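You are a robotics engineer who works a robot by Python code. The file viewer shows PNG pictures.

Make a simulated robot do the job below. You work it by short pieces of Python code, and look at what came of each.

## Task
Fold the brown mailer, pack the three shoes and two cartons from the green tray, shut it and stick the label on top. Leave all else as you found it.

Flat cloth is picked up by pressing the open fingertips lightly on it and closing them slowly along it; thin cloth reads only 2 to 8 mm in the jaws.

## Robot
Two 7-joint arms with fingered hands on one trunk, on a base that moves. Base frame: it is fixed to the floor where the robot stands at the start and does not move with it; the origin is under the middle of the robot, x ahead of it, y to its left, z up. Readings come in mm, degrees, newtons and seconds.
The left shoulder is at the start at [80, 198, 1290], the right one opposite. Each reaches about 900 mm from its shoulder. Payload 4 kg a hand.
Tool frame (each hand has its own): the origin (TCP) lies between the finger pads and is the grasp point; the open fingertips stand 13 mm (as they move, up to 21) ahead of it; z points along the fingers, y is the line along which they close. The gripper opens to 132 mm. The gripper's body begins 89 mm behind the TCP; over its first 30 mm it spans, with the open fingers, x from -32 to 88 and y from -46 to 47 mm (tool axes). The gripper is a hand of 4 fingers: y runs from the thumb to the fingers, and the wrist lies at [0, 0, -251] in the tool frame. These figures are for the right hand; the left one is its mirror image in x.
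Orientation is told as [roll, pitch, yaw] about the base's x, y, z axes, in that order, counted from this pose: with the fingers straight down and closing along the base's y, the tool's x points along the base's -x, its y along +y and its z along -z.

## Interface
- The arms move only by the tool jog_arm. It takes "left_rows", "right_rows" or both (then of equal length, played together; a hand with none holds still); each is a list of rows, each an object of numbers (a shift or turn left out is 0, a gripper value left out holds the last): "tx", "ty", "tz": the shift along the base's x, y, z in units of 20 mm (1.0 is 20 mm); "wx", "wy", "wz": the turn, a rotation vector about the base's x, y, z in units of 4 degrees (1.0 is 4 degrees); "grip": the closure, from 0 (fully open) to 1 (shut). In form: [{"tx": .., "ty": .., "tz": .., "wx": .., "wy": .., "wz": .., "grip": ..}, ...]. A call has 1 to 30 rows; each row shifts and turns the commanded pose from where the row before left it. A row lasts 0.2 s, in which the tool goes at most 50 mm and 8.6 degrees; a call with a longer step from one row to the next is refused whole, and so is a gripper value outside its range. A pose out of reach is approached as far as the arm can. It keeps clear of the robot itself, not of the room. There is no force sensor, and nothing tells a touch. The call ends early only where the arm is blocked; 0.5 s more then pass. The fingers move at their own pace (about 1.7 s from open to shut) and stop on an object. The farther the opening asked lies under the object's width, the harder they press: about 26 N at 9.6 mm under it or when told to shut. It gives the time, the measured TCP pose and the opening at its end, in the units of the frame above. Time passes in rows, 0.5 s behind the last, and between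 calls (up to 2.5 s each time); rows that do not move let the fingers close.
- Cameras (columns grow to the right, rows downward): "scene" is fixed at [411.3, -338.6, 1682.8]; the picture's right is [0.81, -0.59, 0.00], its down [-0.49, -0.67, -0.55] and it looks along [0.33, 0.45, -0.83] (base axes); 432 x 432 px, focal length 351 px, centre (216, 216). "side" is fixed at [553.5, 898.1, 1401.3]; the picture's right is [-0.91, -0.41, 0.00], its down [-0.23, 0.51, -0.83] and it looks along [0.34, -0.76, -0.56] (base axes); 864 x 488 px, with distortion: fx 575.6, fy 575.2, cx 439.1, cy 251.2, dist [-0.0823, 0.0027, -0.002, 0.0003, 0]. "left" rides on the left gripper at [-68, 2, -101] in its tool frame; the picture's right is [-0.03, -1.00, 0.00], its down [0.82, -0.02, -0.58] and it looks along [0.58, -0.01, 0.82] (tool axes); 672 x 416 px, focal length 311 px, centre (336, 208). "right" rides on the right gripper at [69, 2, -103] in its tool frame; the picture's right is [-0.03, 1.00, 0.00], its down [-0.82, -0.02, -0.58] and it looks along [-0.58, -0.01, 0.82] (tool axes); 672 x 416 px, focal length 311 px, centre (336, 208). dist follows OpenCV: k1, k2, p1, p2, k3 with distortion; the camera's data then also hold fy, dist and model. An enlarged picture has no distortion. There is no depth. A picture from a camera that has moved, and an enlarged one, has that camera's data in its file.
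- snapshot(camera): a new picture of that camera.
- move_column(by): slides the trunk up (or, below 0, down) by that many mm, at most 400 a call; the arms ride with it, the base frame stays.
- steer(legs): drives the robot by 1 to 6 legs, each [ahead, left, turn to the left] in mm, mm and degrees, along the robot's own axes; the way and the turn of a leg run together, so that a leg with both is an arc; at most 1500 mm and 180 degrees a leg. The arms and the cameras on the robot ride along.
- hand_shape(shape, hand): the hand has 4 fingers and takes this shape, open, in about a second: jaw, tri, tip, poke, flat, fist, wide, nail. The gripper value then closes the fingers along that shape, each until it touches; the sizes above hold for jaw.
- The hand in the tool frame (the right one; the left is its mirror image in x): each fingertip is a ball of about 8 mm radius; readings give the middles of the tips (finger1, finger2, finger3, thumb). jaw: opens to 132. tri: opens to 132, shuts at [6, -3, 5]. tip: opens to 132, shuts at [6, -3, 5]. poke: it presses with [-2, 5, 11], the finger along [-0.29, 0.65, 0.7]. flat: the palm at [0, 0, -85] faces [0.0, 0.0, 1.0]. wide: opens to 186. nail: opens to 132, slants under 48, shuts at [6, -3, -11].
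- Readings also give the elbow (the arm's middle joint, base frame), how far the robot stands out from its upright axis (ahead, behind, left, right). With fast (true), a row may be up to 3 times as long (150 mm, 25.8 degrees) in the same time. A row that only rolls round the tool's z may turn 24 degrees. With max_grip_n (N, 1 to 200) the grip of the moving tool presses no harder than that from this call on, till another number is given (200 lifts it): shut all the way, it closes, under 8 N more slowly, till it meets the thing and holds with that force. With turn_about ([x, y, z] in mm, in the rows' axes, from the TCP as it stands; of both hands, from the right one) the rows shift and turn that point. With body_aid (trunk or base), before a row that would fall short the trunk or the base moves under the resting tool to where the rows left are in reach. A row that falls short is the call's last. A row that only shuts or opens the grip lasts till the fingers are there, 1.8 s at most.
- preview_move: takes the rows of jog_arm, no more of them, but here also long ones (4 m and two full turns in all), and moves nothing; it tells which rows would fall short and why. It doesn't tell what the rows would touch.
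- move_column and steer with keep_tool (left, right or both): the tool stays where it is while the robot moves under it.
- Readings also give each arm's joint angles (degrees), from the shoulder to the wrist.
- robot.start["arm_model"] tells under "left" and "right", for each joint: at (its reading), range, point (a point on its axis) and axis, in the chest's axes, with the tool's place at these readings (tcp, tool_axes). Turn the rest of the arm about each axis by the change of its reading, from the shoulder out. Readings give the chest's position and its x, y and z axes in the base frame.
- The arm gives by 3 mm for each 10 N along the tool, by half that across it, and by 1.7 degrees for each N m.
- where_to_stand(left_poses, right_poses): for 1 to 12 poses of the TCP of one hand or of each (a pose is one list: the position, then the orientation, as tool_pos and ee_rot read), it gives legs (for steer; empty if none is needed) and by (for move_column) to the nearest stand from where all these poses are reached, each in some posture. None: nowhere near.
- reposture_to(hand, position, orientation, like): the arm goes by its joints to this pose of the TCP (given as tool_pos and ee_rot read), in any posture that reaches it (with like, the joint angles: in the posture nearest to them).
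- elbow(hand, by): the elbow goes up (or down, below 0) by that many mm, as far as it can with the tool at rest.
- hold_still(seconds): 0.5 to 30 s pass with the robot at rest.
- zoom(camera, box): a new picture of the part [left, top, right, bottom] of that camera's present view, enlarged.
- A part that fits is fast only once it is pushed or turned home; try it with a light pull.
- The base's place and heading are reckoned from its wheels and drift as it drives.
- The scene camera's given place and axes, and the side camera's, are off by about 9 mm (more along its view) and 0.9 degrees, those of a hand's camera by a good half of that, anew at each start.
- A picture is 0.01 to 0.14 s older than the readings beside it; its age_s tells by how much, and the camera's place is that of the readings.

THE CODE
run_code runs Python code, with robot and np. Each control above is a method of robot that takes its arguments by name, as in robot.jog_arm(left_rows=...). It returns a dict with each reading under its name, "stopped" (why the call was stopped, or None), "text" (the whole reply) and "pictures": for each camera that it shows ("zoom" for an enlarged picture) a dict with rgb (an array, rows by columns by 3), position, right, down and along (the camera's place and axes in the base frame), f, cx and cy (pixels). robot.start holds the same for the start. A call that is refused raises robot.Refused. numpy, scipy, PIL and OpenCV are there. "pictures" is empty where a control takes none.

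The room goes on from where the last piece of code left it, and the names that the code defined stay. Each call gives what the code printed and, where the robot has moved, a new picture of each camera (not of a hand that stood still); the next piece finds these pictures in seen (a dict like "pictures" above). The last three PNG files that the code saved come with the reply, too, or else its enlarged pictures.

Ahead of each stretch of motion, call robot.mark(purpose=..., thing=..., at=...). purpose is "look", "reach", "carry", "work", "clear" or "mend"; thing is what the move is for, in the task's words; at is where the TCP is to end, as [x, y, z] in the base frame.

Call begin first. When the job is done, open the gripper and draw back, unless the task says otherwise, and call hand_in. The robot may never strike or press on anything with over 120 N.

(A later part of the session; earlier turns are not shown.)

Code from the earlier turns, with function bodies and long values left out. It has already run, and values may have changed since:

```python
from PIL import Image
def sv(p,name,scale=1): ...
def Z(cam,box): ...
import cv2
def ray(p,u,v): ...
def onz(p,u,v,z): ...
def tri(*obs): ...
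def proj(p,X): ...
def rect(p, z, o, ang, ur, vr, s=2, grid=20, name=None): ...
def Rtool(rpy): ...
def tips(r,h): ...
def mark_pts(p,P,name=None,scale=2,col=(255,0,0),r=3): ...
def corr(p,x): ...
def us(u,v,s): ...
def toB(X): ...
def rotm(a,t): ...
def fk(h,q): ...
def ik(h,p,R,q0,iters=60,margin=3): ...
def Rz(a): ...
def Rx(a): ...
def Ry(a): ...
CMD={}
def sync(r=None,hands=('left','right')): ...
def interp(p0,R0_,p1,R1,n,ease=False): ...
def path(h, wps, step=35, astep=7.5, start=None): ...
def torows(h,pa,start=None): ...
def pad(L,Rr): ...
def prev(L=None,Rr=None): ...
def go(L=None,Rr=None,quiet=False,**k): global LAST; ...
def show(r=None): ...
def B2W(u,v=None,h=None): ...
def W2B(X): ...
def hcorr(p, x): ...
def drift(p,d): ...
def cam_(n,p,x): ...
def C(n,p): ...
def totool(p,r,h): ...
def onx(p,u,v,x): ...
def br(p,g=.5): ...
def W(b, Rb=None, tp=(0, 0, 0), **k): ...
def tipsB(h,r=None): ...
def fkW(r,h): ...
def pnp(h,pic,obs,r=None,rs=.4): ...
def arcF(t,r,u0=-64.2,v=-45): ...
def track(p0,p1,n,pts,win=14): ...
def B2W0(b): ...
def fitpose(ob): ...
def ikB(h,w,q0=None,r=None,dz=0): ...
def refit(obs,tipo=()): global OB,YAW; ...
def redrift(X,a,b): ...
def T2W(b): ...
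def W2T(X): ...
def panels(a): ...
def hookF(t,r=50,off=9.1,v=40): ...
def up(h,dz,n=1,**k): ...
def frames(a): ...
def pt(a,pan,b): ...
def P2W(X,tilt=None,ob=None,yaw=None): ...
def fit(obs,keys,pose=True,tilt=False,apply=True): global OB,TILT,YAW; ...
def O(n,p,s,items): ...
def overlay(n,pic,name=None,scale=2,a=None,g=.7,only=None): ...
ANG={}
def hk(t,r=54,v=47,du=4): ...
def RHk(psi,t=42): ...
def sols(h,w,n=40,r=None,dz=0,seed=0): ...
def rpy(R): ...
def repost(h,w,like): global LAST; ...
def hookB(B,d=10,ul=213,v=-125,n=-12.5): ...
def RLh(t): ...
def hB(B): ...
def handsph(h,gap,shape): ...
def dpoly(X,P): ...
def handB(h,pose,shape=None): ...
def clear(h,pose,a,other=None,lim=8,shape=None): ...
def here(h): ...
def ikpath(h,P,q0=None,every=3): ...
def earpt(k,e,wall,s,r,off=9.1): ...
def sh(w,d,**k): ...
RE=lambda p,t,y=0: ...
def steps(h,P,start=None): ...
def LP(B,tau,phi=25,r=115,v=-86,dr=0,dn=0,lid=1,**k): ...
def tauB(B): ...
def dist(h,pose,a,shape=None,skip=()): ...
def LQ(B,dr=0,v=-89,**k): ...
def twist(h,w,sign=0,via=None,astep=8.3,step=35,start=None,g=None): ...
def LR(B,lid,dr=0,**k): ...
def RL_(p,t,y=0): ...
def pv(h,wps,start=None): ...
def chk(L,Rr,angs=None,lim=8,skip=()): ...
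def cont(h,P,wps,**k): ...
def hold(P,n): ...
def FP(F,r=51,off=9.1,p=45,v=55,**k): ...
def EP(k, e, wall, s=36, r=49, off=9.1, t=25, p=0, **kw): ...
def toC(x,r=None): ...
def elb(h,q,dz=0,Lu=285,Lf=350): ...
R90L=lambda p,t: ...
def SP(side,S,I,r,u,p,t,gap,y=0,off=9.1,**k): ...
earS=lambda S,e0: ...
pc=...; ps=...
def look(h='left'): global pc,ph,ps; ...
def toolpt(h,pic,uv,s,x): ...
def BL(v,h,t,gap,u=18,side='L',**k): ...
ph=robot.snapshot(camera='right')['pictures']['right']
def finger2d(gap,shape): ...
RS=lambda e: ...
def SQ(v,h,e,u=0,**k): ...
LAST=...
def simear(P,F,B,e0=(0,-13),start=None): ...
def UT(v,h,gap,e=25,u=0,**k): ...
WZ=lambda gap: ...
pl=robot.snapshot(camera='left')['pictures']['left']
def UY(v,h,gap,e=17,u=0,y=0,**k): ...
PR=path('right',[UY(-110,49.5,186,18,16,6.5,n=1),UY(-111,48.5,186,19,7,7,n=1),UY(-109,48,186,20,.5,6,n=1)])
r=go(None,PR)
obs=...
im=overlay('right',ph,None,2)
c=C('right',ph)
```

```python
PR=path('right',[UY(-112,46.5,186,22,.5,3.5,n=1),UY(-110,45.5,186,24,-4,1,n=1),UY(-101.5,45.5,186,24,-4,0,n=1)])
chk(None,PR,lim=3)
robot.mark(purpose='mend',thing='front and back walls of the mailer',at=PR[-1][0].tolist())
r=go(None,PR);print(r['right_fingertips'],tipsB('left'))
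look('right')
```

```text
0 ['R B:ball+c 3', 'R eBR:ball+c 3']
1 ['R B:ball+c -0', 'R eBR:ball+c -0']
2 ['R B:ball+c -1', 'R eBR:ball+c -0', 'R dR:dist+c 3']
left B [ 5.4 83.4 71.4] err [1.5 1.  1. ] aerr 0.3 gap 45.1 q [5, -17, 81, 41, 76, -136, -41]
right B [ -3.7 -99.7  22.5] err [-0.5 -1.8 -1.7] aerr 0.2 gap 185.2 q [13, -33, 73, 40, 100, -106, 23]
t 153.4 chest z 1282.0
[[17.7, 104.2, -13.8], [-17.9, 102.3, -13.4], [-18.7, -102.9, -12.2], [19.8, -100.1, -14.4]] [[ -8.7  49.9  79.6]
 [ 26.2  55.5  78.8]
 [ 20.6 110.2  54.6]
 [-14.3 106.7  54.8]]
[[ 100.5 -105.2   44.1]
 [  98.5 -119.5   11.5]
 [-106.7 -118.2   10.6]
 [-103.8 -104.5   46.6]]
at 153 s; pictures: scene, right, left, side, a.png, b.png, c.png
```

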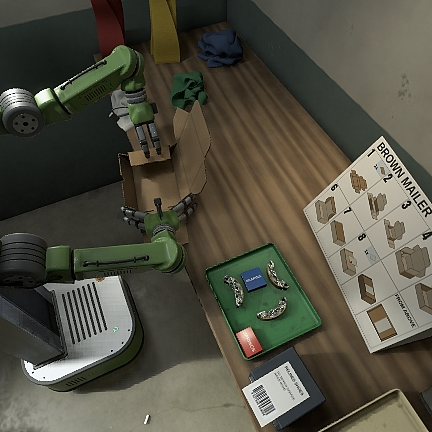

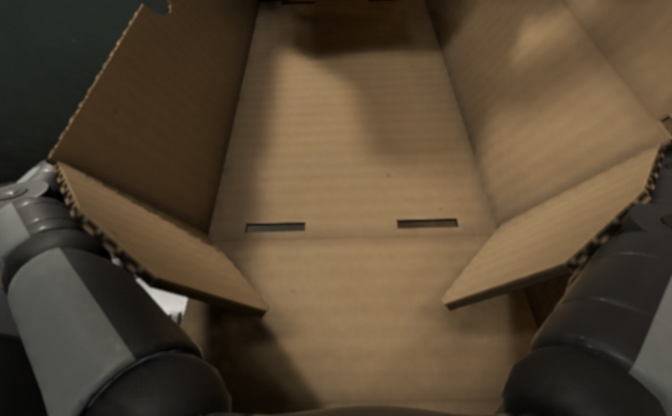

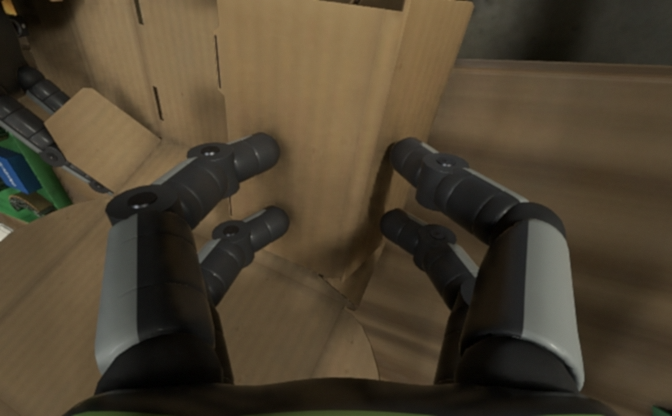

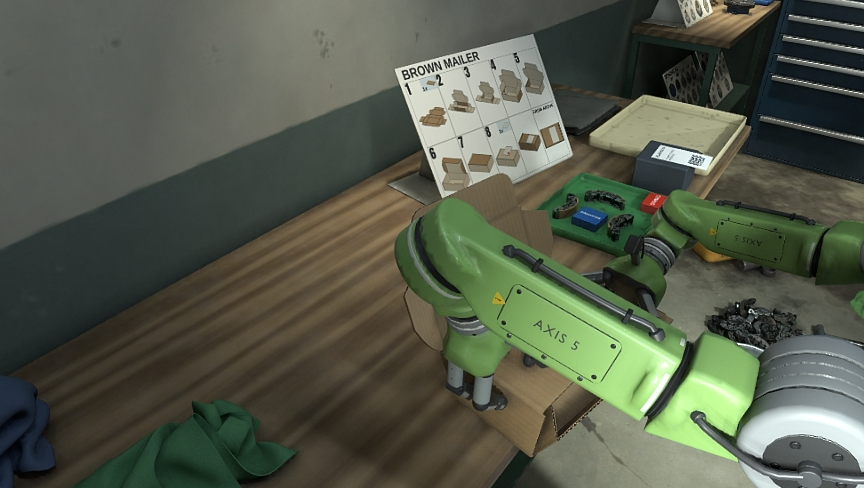

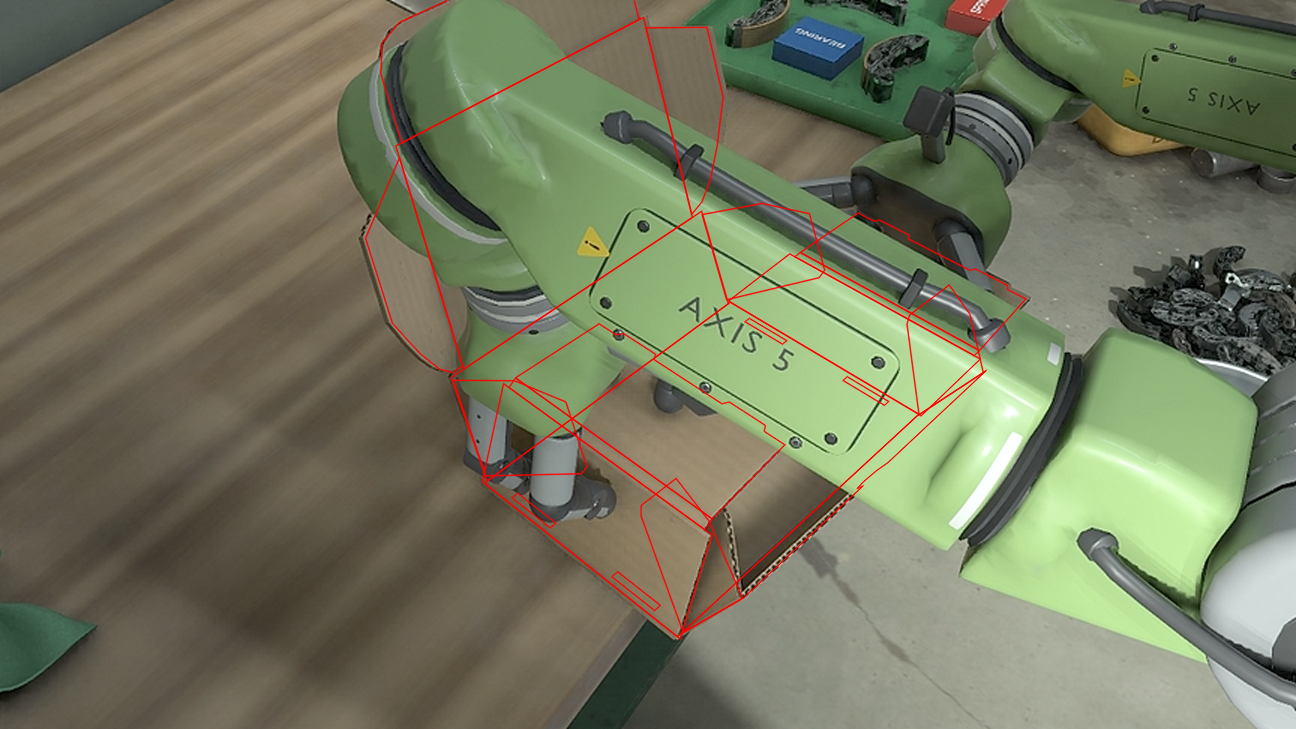

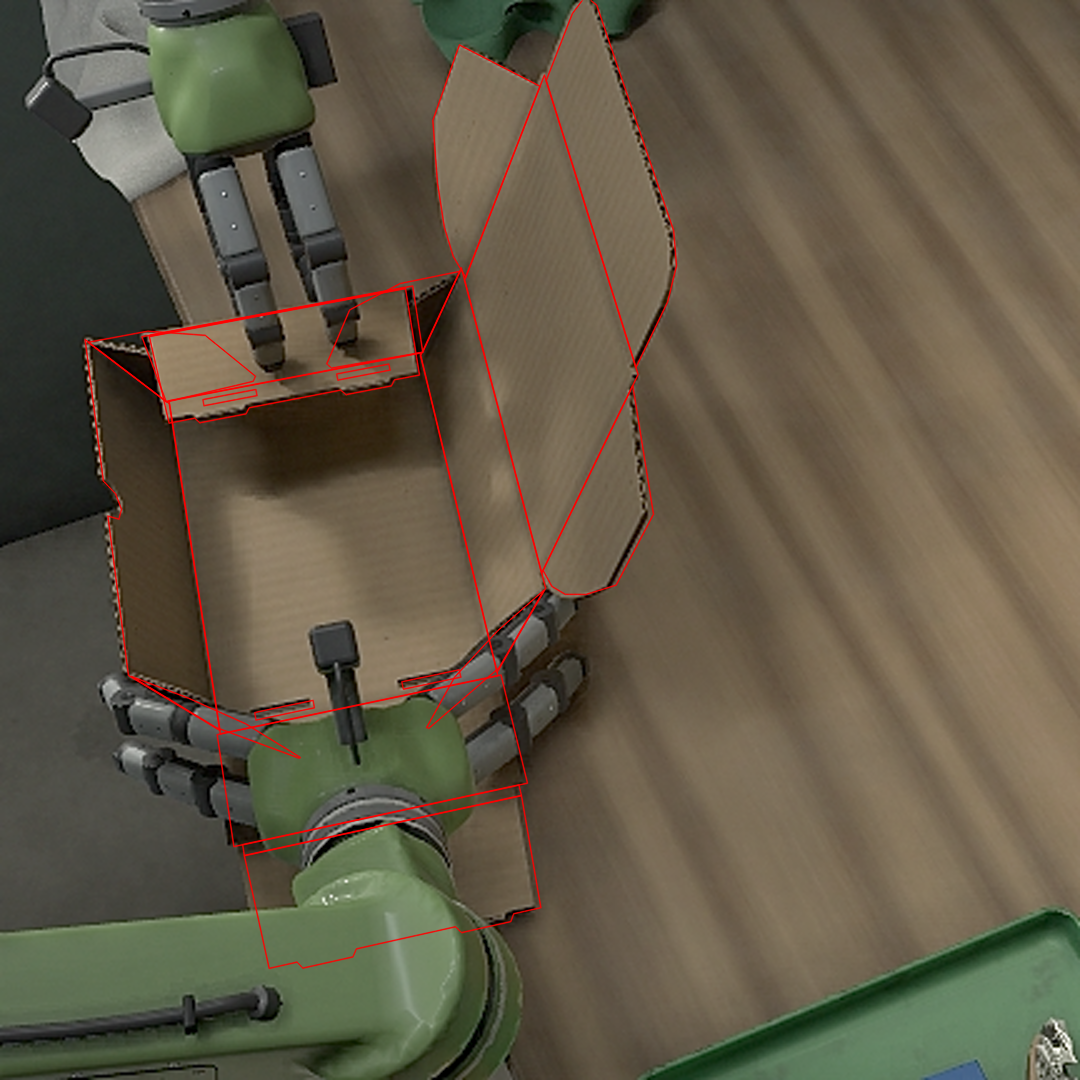

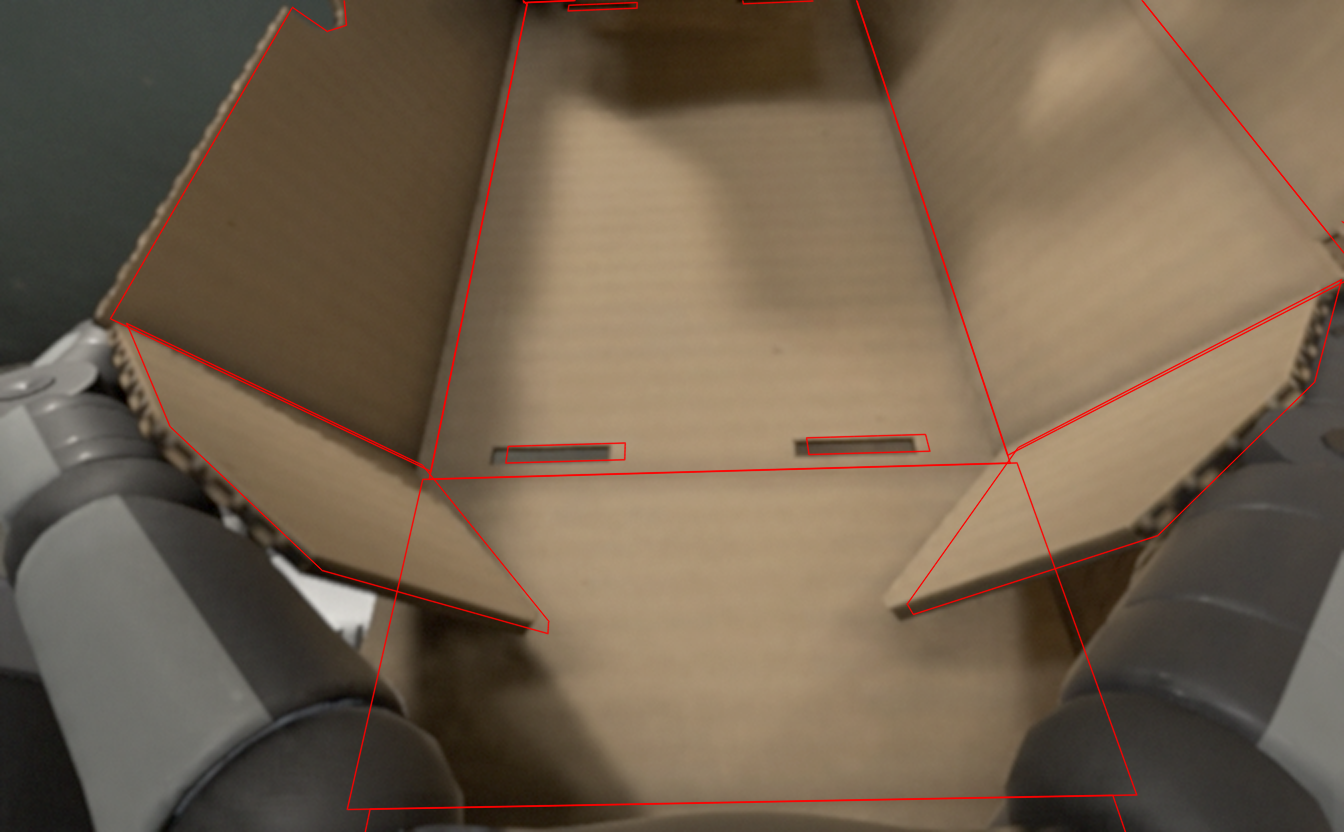

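```python
cl=W2B(CMD['left'][0]+CMD['left'][1]@np.array([18,30,5]));print(cl)
PR=path('right',[UY(-98.5,45.5,186,24,-4,n=1),UY(-95,46,177,23,-4,n=1),UY(-92.5,47,168,22,-3.5,n=1),UY(-91,48,159,21,-3,n=1),UY(-90,49,150,20,-3,n=1),UY(-90,50,141,19,-3,n=1),UY(-90,50.5,133,18,-3,n=1),UY(-90,51,126,17.5,-3,n=1)])
PL=path('left',[dict(n=2),BL(cl[1]+16,78,24,44,u=20,n=5)])
PR=hold(PR,2)
print(steps('left',PL),steps('right',PR))
robot.mark(purpose='work',thing='front and back walls of the mailer',at=PR[-1][0].tolist())
r=go(PL,PR,max_grip_n=10);print(r['right_fingertips'],tipsB('left'))
ANG.update(F=88,B=88,SL=92,IL=86);look('right')
```

```text
[25.9 54.8 78. ]
left 7 rows, max step 4 mm (row 2), 1.4 deg (row 6)
right 10 rows, max step 3 mm (row 0), 1.0 deg (row 2)
True True
left B [  2.5 101.7  71.8] err [1.  1.1 1.4] aerr 0.3 gap 44.1 q [7, -12, 79, 36, 79, -141, -46]
right B [  -3.5 -103.2   34.5] err [-1.7 -2.5 -0.9] aerr 0.1 gap 129.9 q [15, -31, 71, 37, 107, -110, 22]
t 155.9 chest z 1282.0
[[18.0, 75.0, 4.2], [-17.7, 69.5, 8.4], [-17.5, -70.2, 6.8], [18.7, -72.7, 5.3]] [[-15.2  72.5  78.7]
 [ 20.   71.6  79.1]
 [ 20.8 126.5  55. ]
 [-14.3 127.1  55.2]]
[[  71.5  -93.8   50.3]
 [  65.9 -100.5   15. ]
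 [ -73.8 -102.    15.8]
 [ -76.2  -92.5   50.8]]
at 156 s; pictures: scene, right, left, side, a.png, b.png, c.png
```

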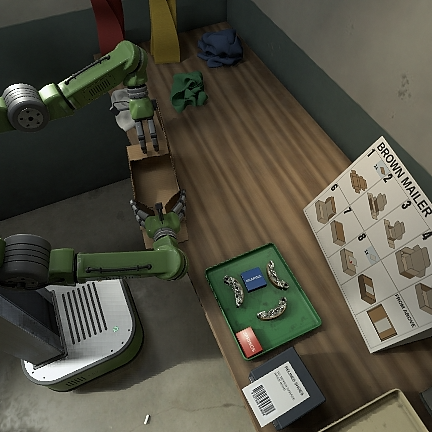

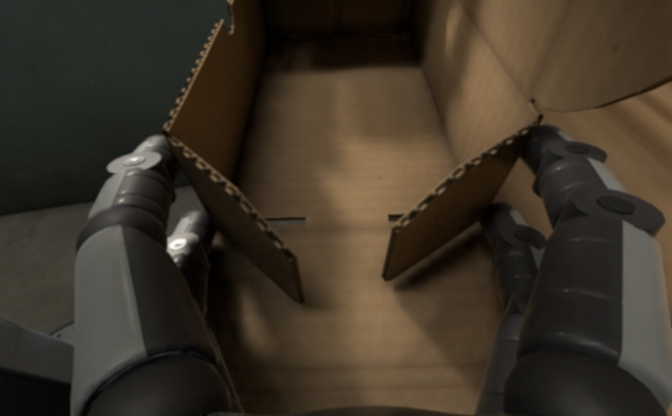

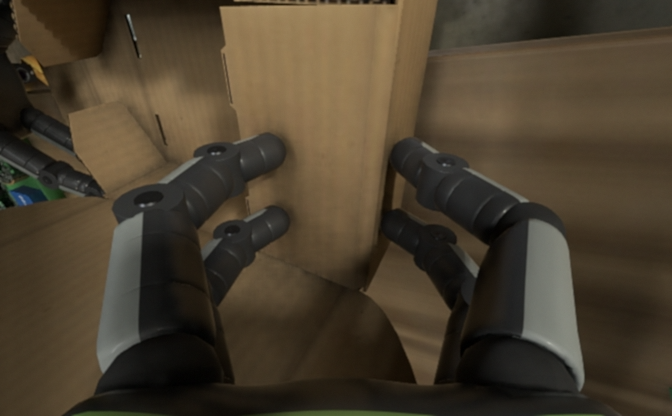

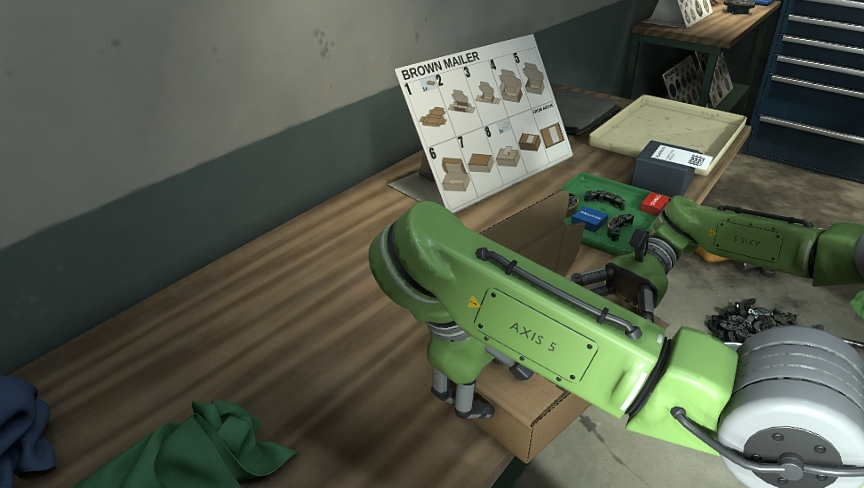

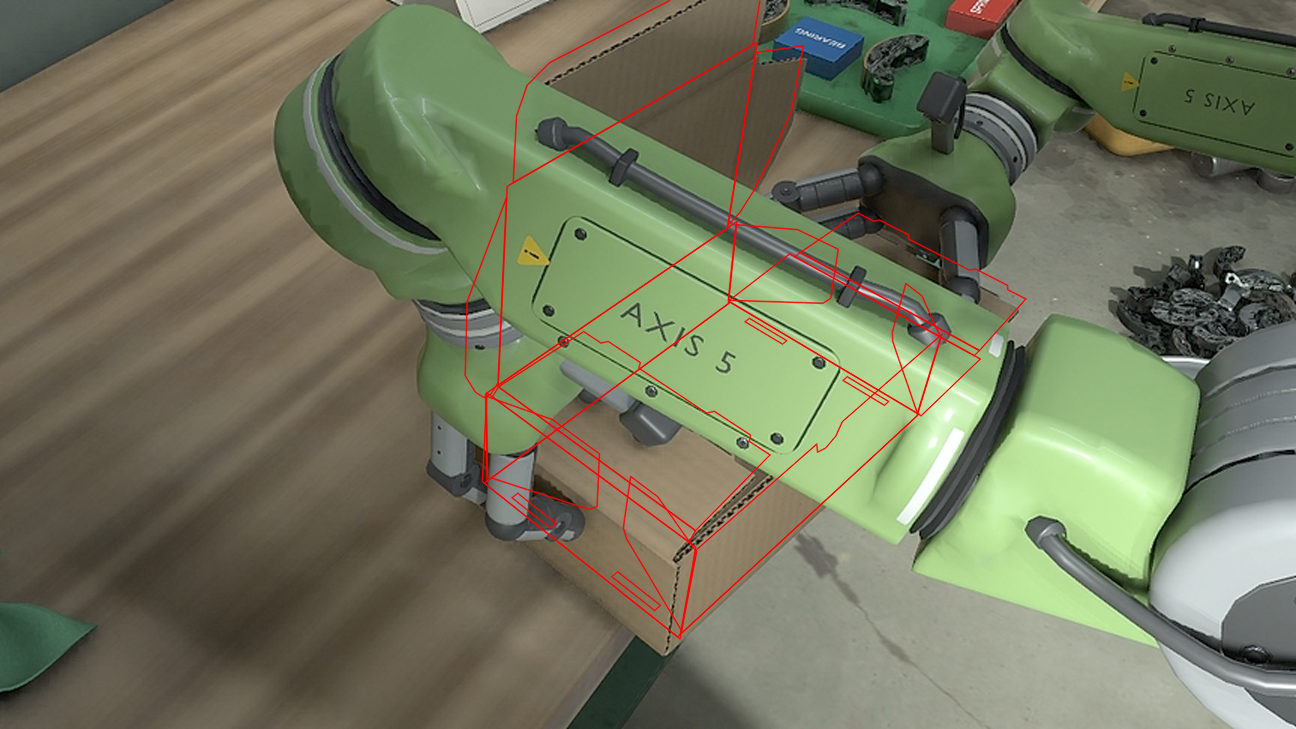

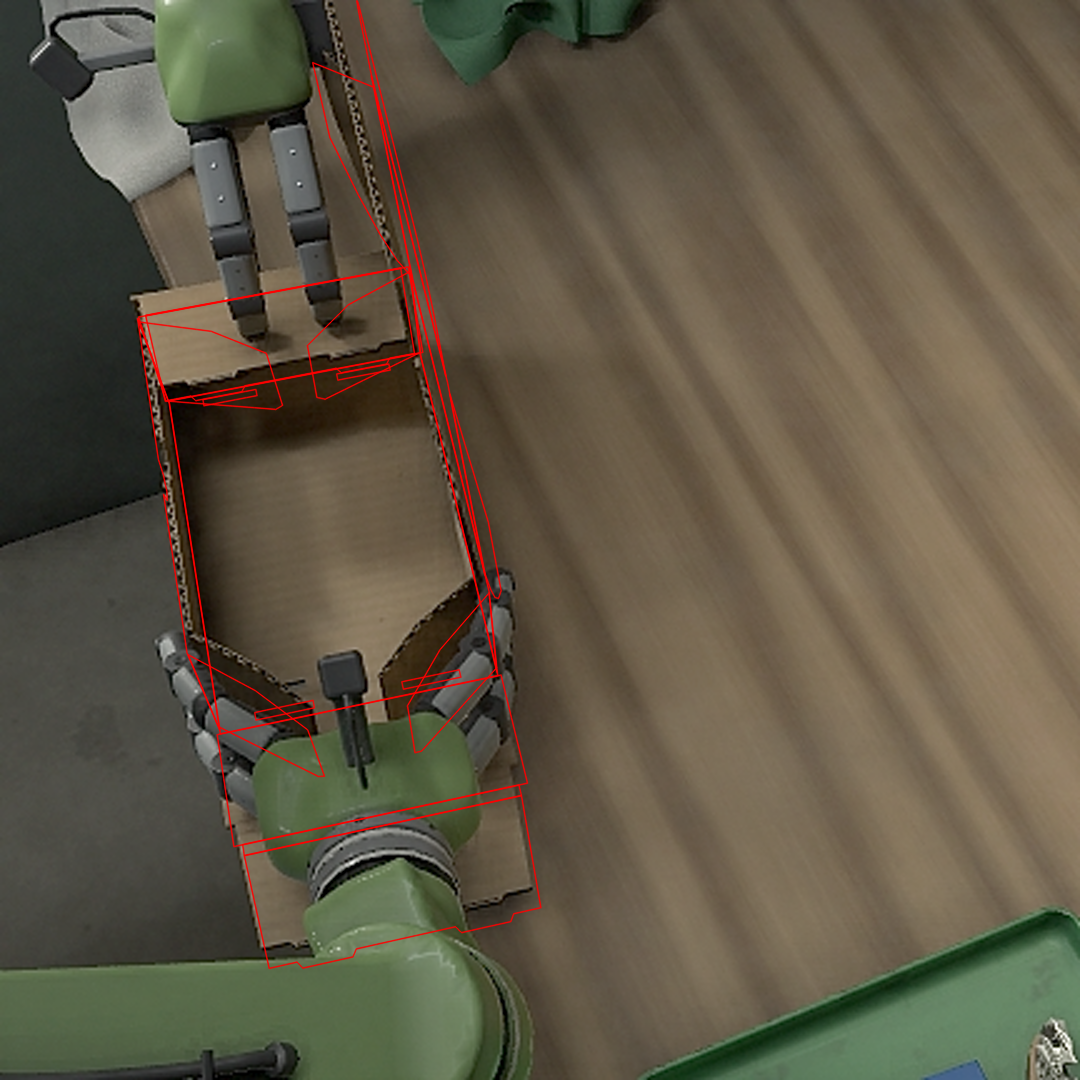

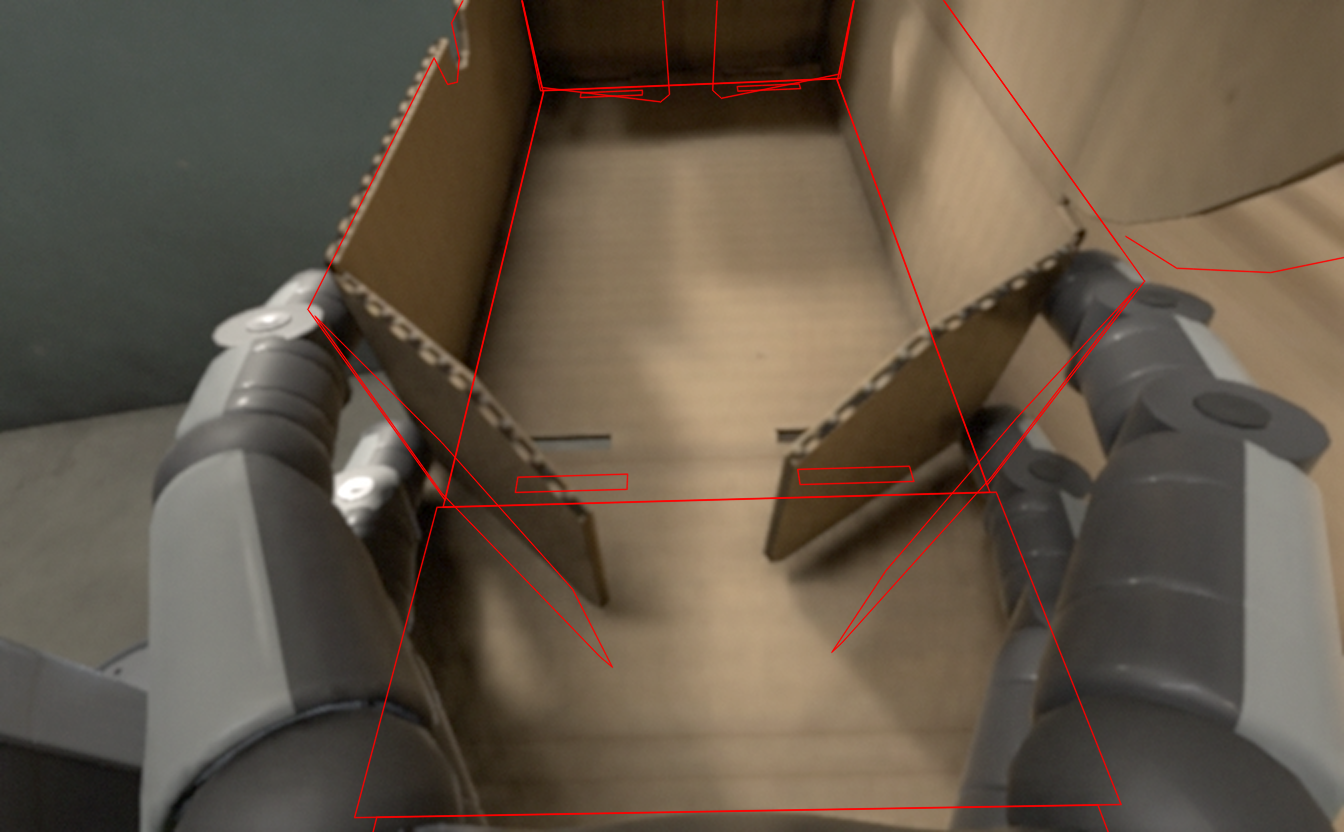

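```python
pl=robot.snapshot(camera='left')['pictures']['left']
obs=O('scene',pc,2.5,[('SL',(-67.5,171),(132,297)),('F',(-129,-105),(188,635)),('B',(129,-105),(481,572)),('IL',(-60.2,237.7),(165,386)),('IL',(60.2,237.7),(406,340)),
 ('SR',(-67.5,-171),(226,826)),('IR',(-60.2,-237.7),(263,947)),('IR',(60.2,-237.7),(532,888))])
obs+=O('side',ps,1.5,[('SL',(-67.5,107),(665,655)),('SL',(-67.5,171),(675,560))])
obs+=O('right',ph,2,[('base',(-21.2,-101.2),(611,443)),('base',(21.2,-101.2),(778,436)),('F',(-129,-105),(331,258)),('B',(129,-105),(1083,235)),('eFR',(-110.8,-166.3),(588,513)),('eBR',(110.8,-166.3),(788,461)),('eFR',(-70,-165),(603,601)),('eBR',(71,-165),(769,556))])
obs+=O('left',pl,1,[('IL',(-60.2,237.7),(220,7)),('IL',(-63.5,177),(394,5))])
ANG.update(eFL=90,eBL=90)
fit(obs,['F','B','SL','IL','eFR','eBR','SR'])
overlay('left',pl,'a.png',2);overlay('scene',pc,'b.png',2.5);overlay('right',ph,'c.png',2)
print(tipsB('left'),tipsB('right'),W2B(CMD['left'][0]+CMD['left'][1]@np.array([18,30,5])),W2B(CMD['right'][0]+CMD['right'][1]@np.array([18,0,5])))
print(clear('left',here('left'),ANG,None,12))
```

```text
T [23.3 41.9] yaw-T -10.3 tilt [0. 0. 0.] {'F': 90.4, 'B': 89.6, 'SL': 90.2, 'IL': 90.6, 'eFR': 47.1, 'eBR': 58.2, 'SR': 0.8}
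res [0.8 2.2 3.4 3.2 0.6 0.5 1.4 1.  1.3 3.6 2.1 1.4 1.2 0.5 0.4 1.1 1.2 1.  3.1 5.1]
[[-13.1  60.6  78.7]
 [ 22.1  59.8  79.1]
 [ 22.8 114.8  55. ]
 [-12.3 115.3  55.2]] [[  73.8 -105.4   50.3]
 [  68.3 -112.2   15. ]
 [ -71.4 -113.9   15.8]
 [ -73.9 -104.4   50.8]] [22.1 59.  78. ] [  -0.6 -101.8   51. ]
['eFL:ball-c 1', 'eBL:ball-o 0', 'dL:palm 0', 'SL:ball-c -2', 'sL:ball-c 4', 'IL:ball+o 0']
at 156 s; pictures: a.png, b.png, c.png
```

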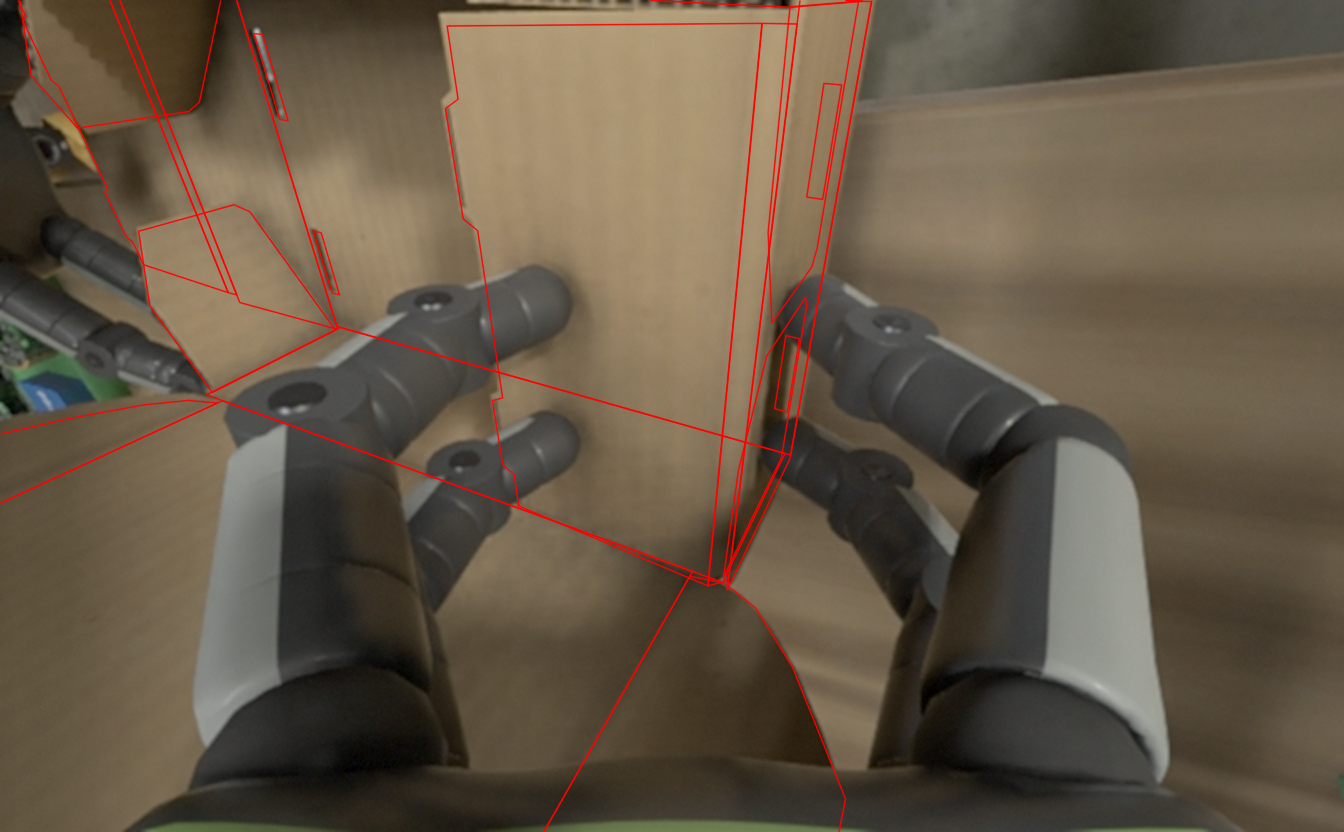

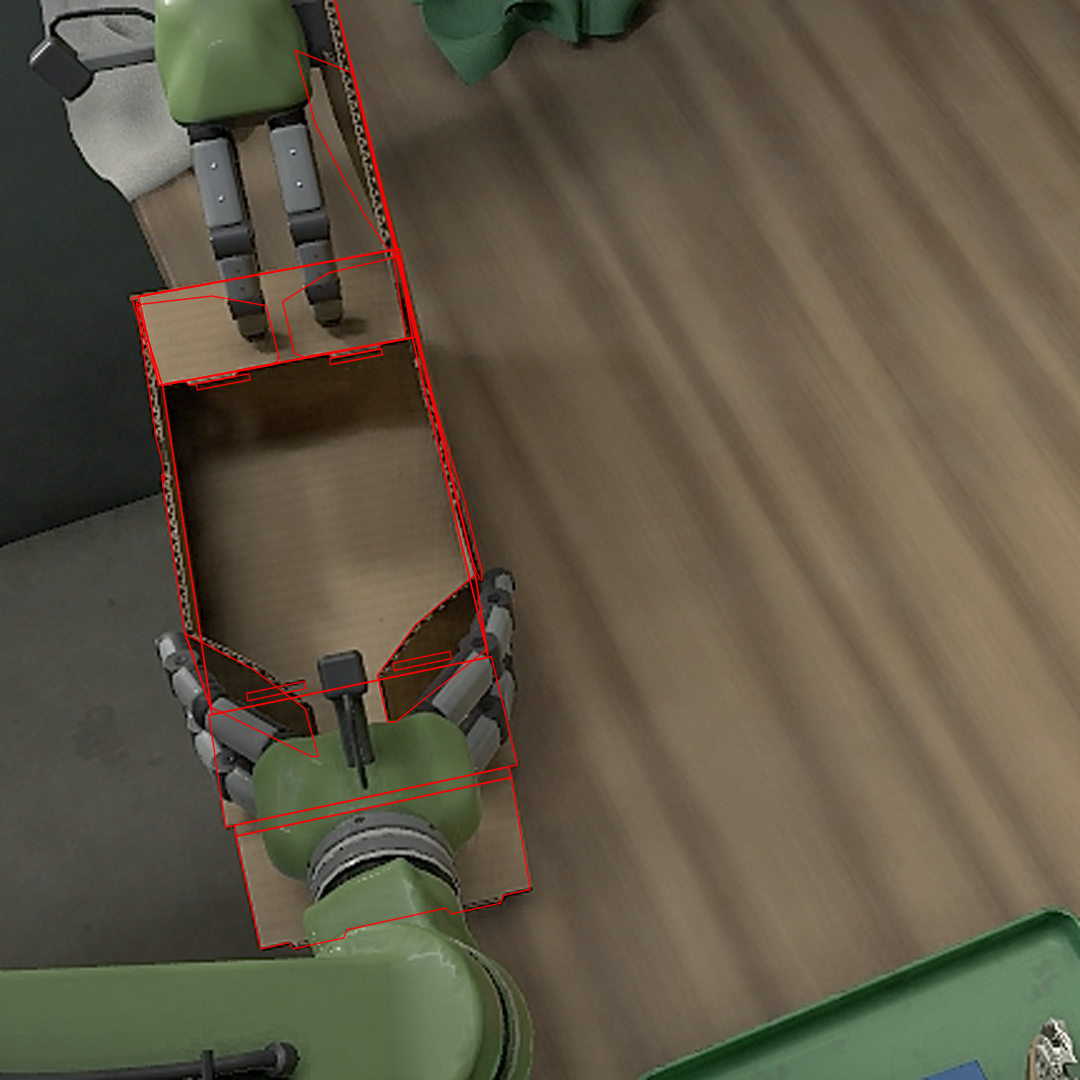

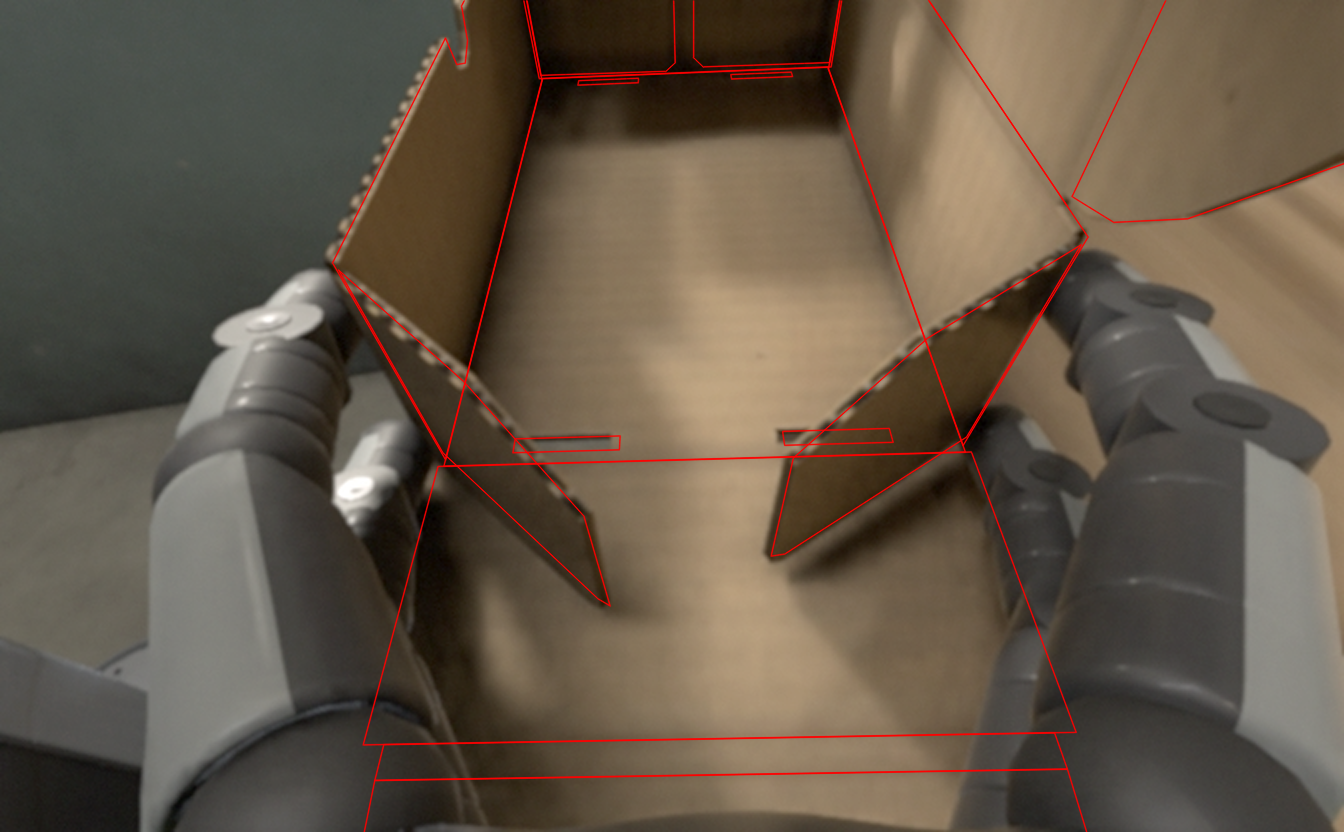

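```python
def OB_(v,h,t,gap,p=0,u=2,side='L',**k):
    # middle of the outer pair of balls at (u,v,h)
    sg=1 if side=='L' else -1
    return W((u,sg*v,h),RL_(p,t) if side=='L' else RE(p,t),(0,-(gap/2+8),5),g=float(np.clip(1-gap/132,0,1)),**k)
print(W2B(CMD['left'][0]+CMD['left'][1]@np.array([0,-30,5])))
PL=path('left',[OB_(113.5,53,20,41,2,3.5,n=1),OB_(113,51.5,16,38,4,3,n=1),OB_(112.5,48,10.5,33,6,2.5,n=1),OB_(112.5,44,5.5,27,8,2,n=1),OB_(112.5,41,2,20,8,2,n=1),OB_(112.5,38,0,13,8,2,n=1),OB_(112,36,0,6,8,2,n=1),OB_(109,34,0,0,8,2,n=1),OB_(109,31,0,0,8,2,n=1)])
steps('left',PL);chk(PL,None,angs=[dict(IL=i) for i in (96,105,120,135,150,165,180)],lim=8,skip=('IL:ball','SL:ball','eFL:ball','eBL:ball'))
print([elb('left',p) for p in PL[::3]],ikpath('left',PL))
```

```text
[  4.  113.8  53.6]
left 9 rows, max step 7 mm (row 3), 5.9 deg (row 2)
0 ['L dL:palm 2', 'L sL:ball-o 4']
1 ['L dL:palm 6', 'L sL:dist-o 4']
2 ['L sL:dist-o 4']
3 ['L sL:dist-o 5']
4 ['L sL:dip-o 6']
5 ['L sL:dip-o 7']
7 ['L sL:dip-o 7']
[[213, 209, -261], [177, 194, -276], [173, 190, -278]] [(0, [5, -16, 79, 42, 74, -138, -47], 0.0), (3, [-2, -24, 74, 59, 53, -129, -51], 0.0), (6, [-5, -23, 72, 61, 46, -127, -51], 0.0), (8, [-5, -23, 71, 61, 45, -126, -52], 0.0)]
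at 156 s; pictures: none, as the robot has not moved
```

```python
robot.mark(purpose='work',thing='left inner wall of the mailer',at=PL[-1][0].tolist())
r=go(hold(PL,2),None,max_grip_n=200);print(r['left_fingertips'],tipsB('right'))
ANG.update(IL=180);look('left')
pr=robot.zoom(camera='right',box=[236,0,456,136])['pictures']['zoom'];sv(br(pr,.45),'a.png',1.8)
```

```text
left B [  2.4 101.5  46.4] err [ 1.2  0.  10.4] aerr 0.9 gap 21.1 q [-4, -24, 72, 62, 46, -126, -52]
right B [  -2.4 -114.9   34. ] err [-2.8 -1.9 -1.4] aerr 0.0 gap 129.9 q [15, -31, 71, 37, 107, -110, 22]
t 158.5 chest z 1282.4
[[-18.5, 8.9, 1.1], [17.5, 8.1, 0.5], [17.9, -10.2, 0.5], [-18.1, -9.4, 1.1]] [[  72.6 -105.3   49.8]
 [  67.1 -112.1   14.5]
 [ -71.9 -113.9   15.8]
 [ -76.2 -104.8   49.9]]
[[-15.7  92.5  42.4]
 [ 19.8  93.4  48.6]
 [ 20.1 111.7  48.6]
 [-15.4 110.8  42.5]]
at 159 s; pictures: scene, left, side, b.png, c.png, a.png
```

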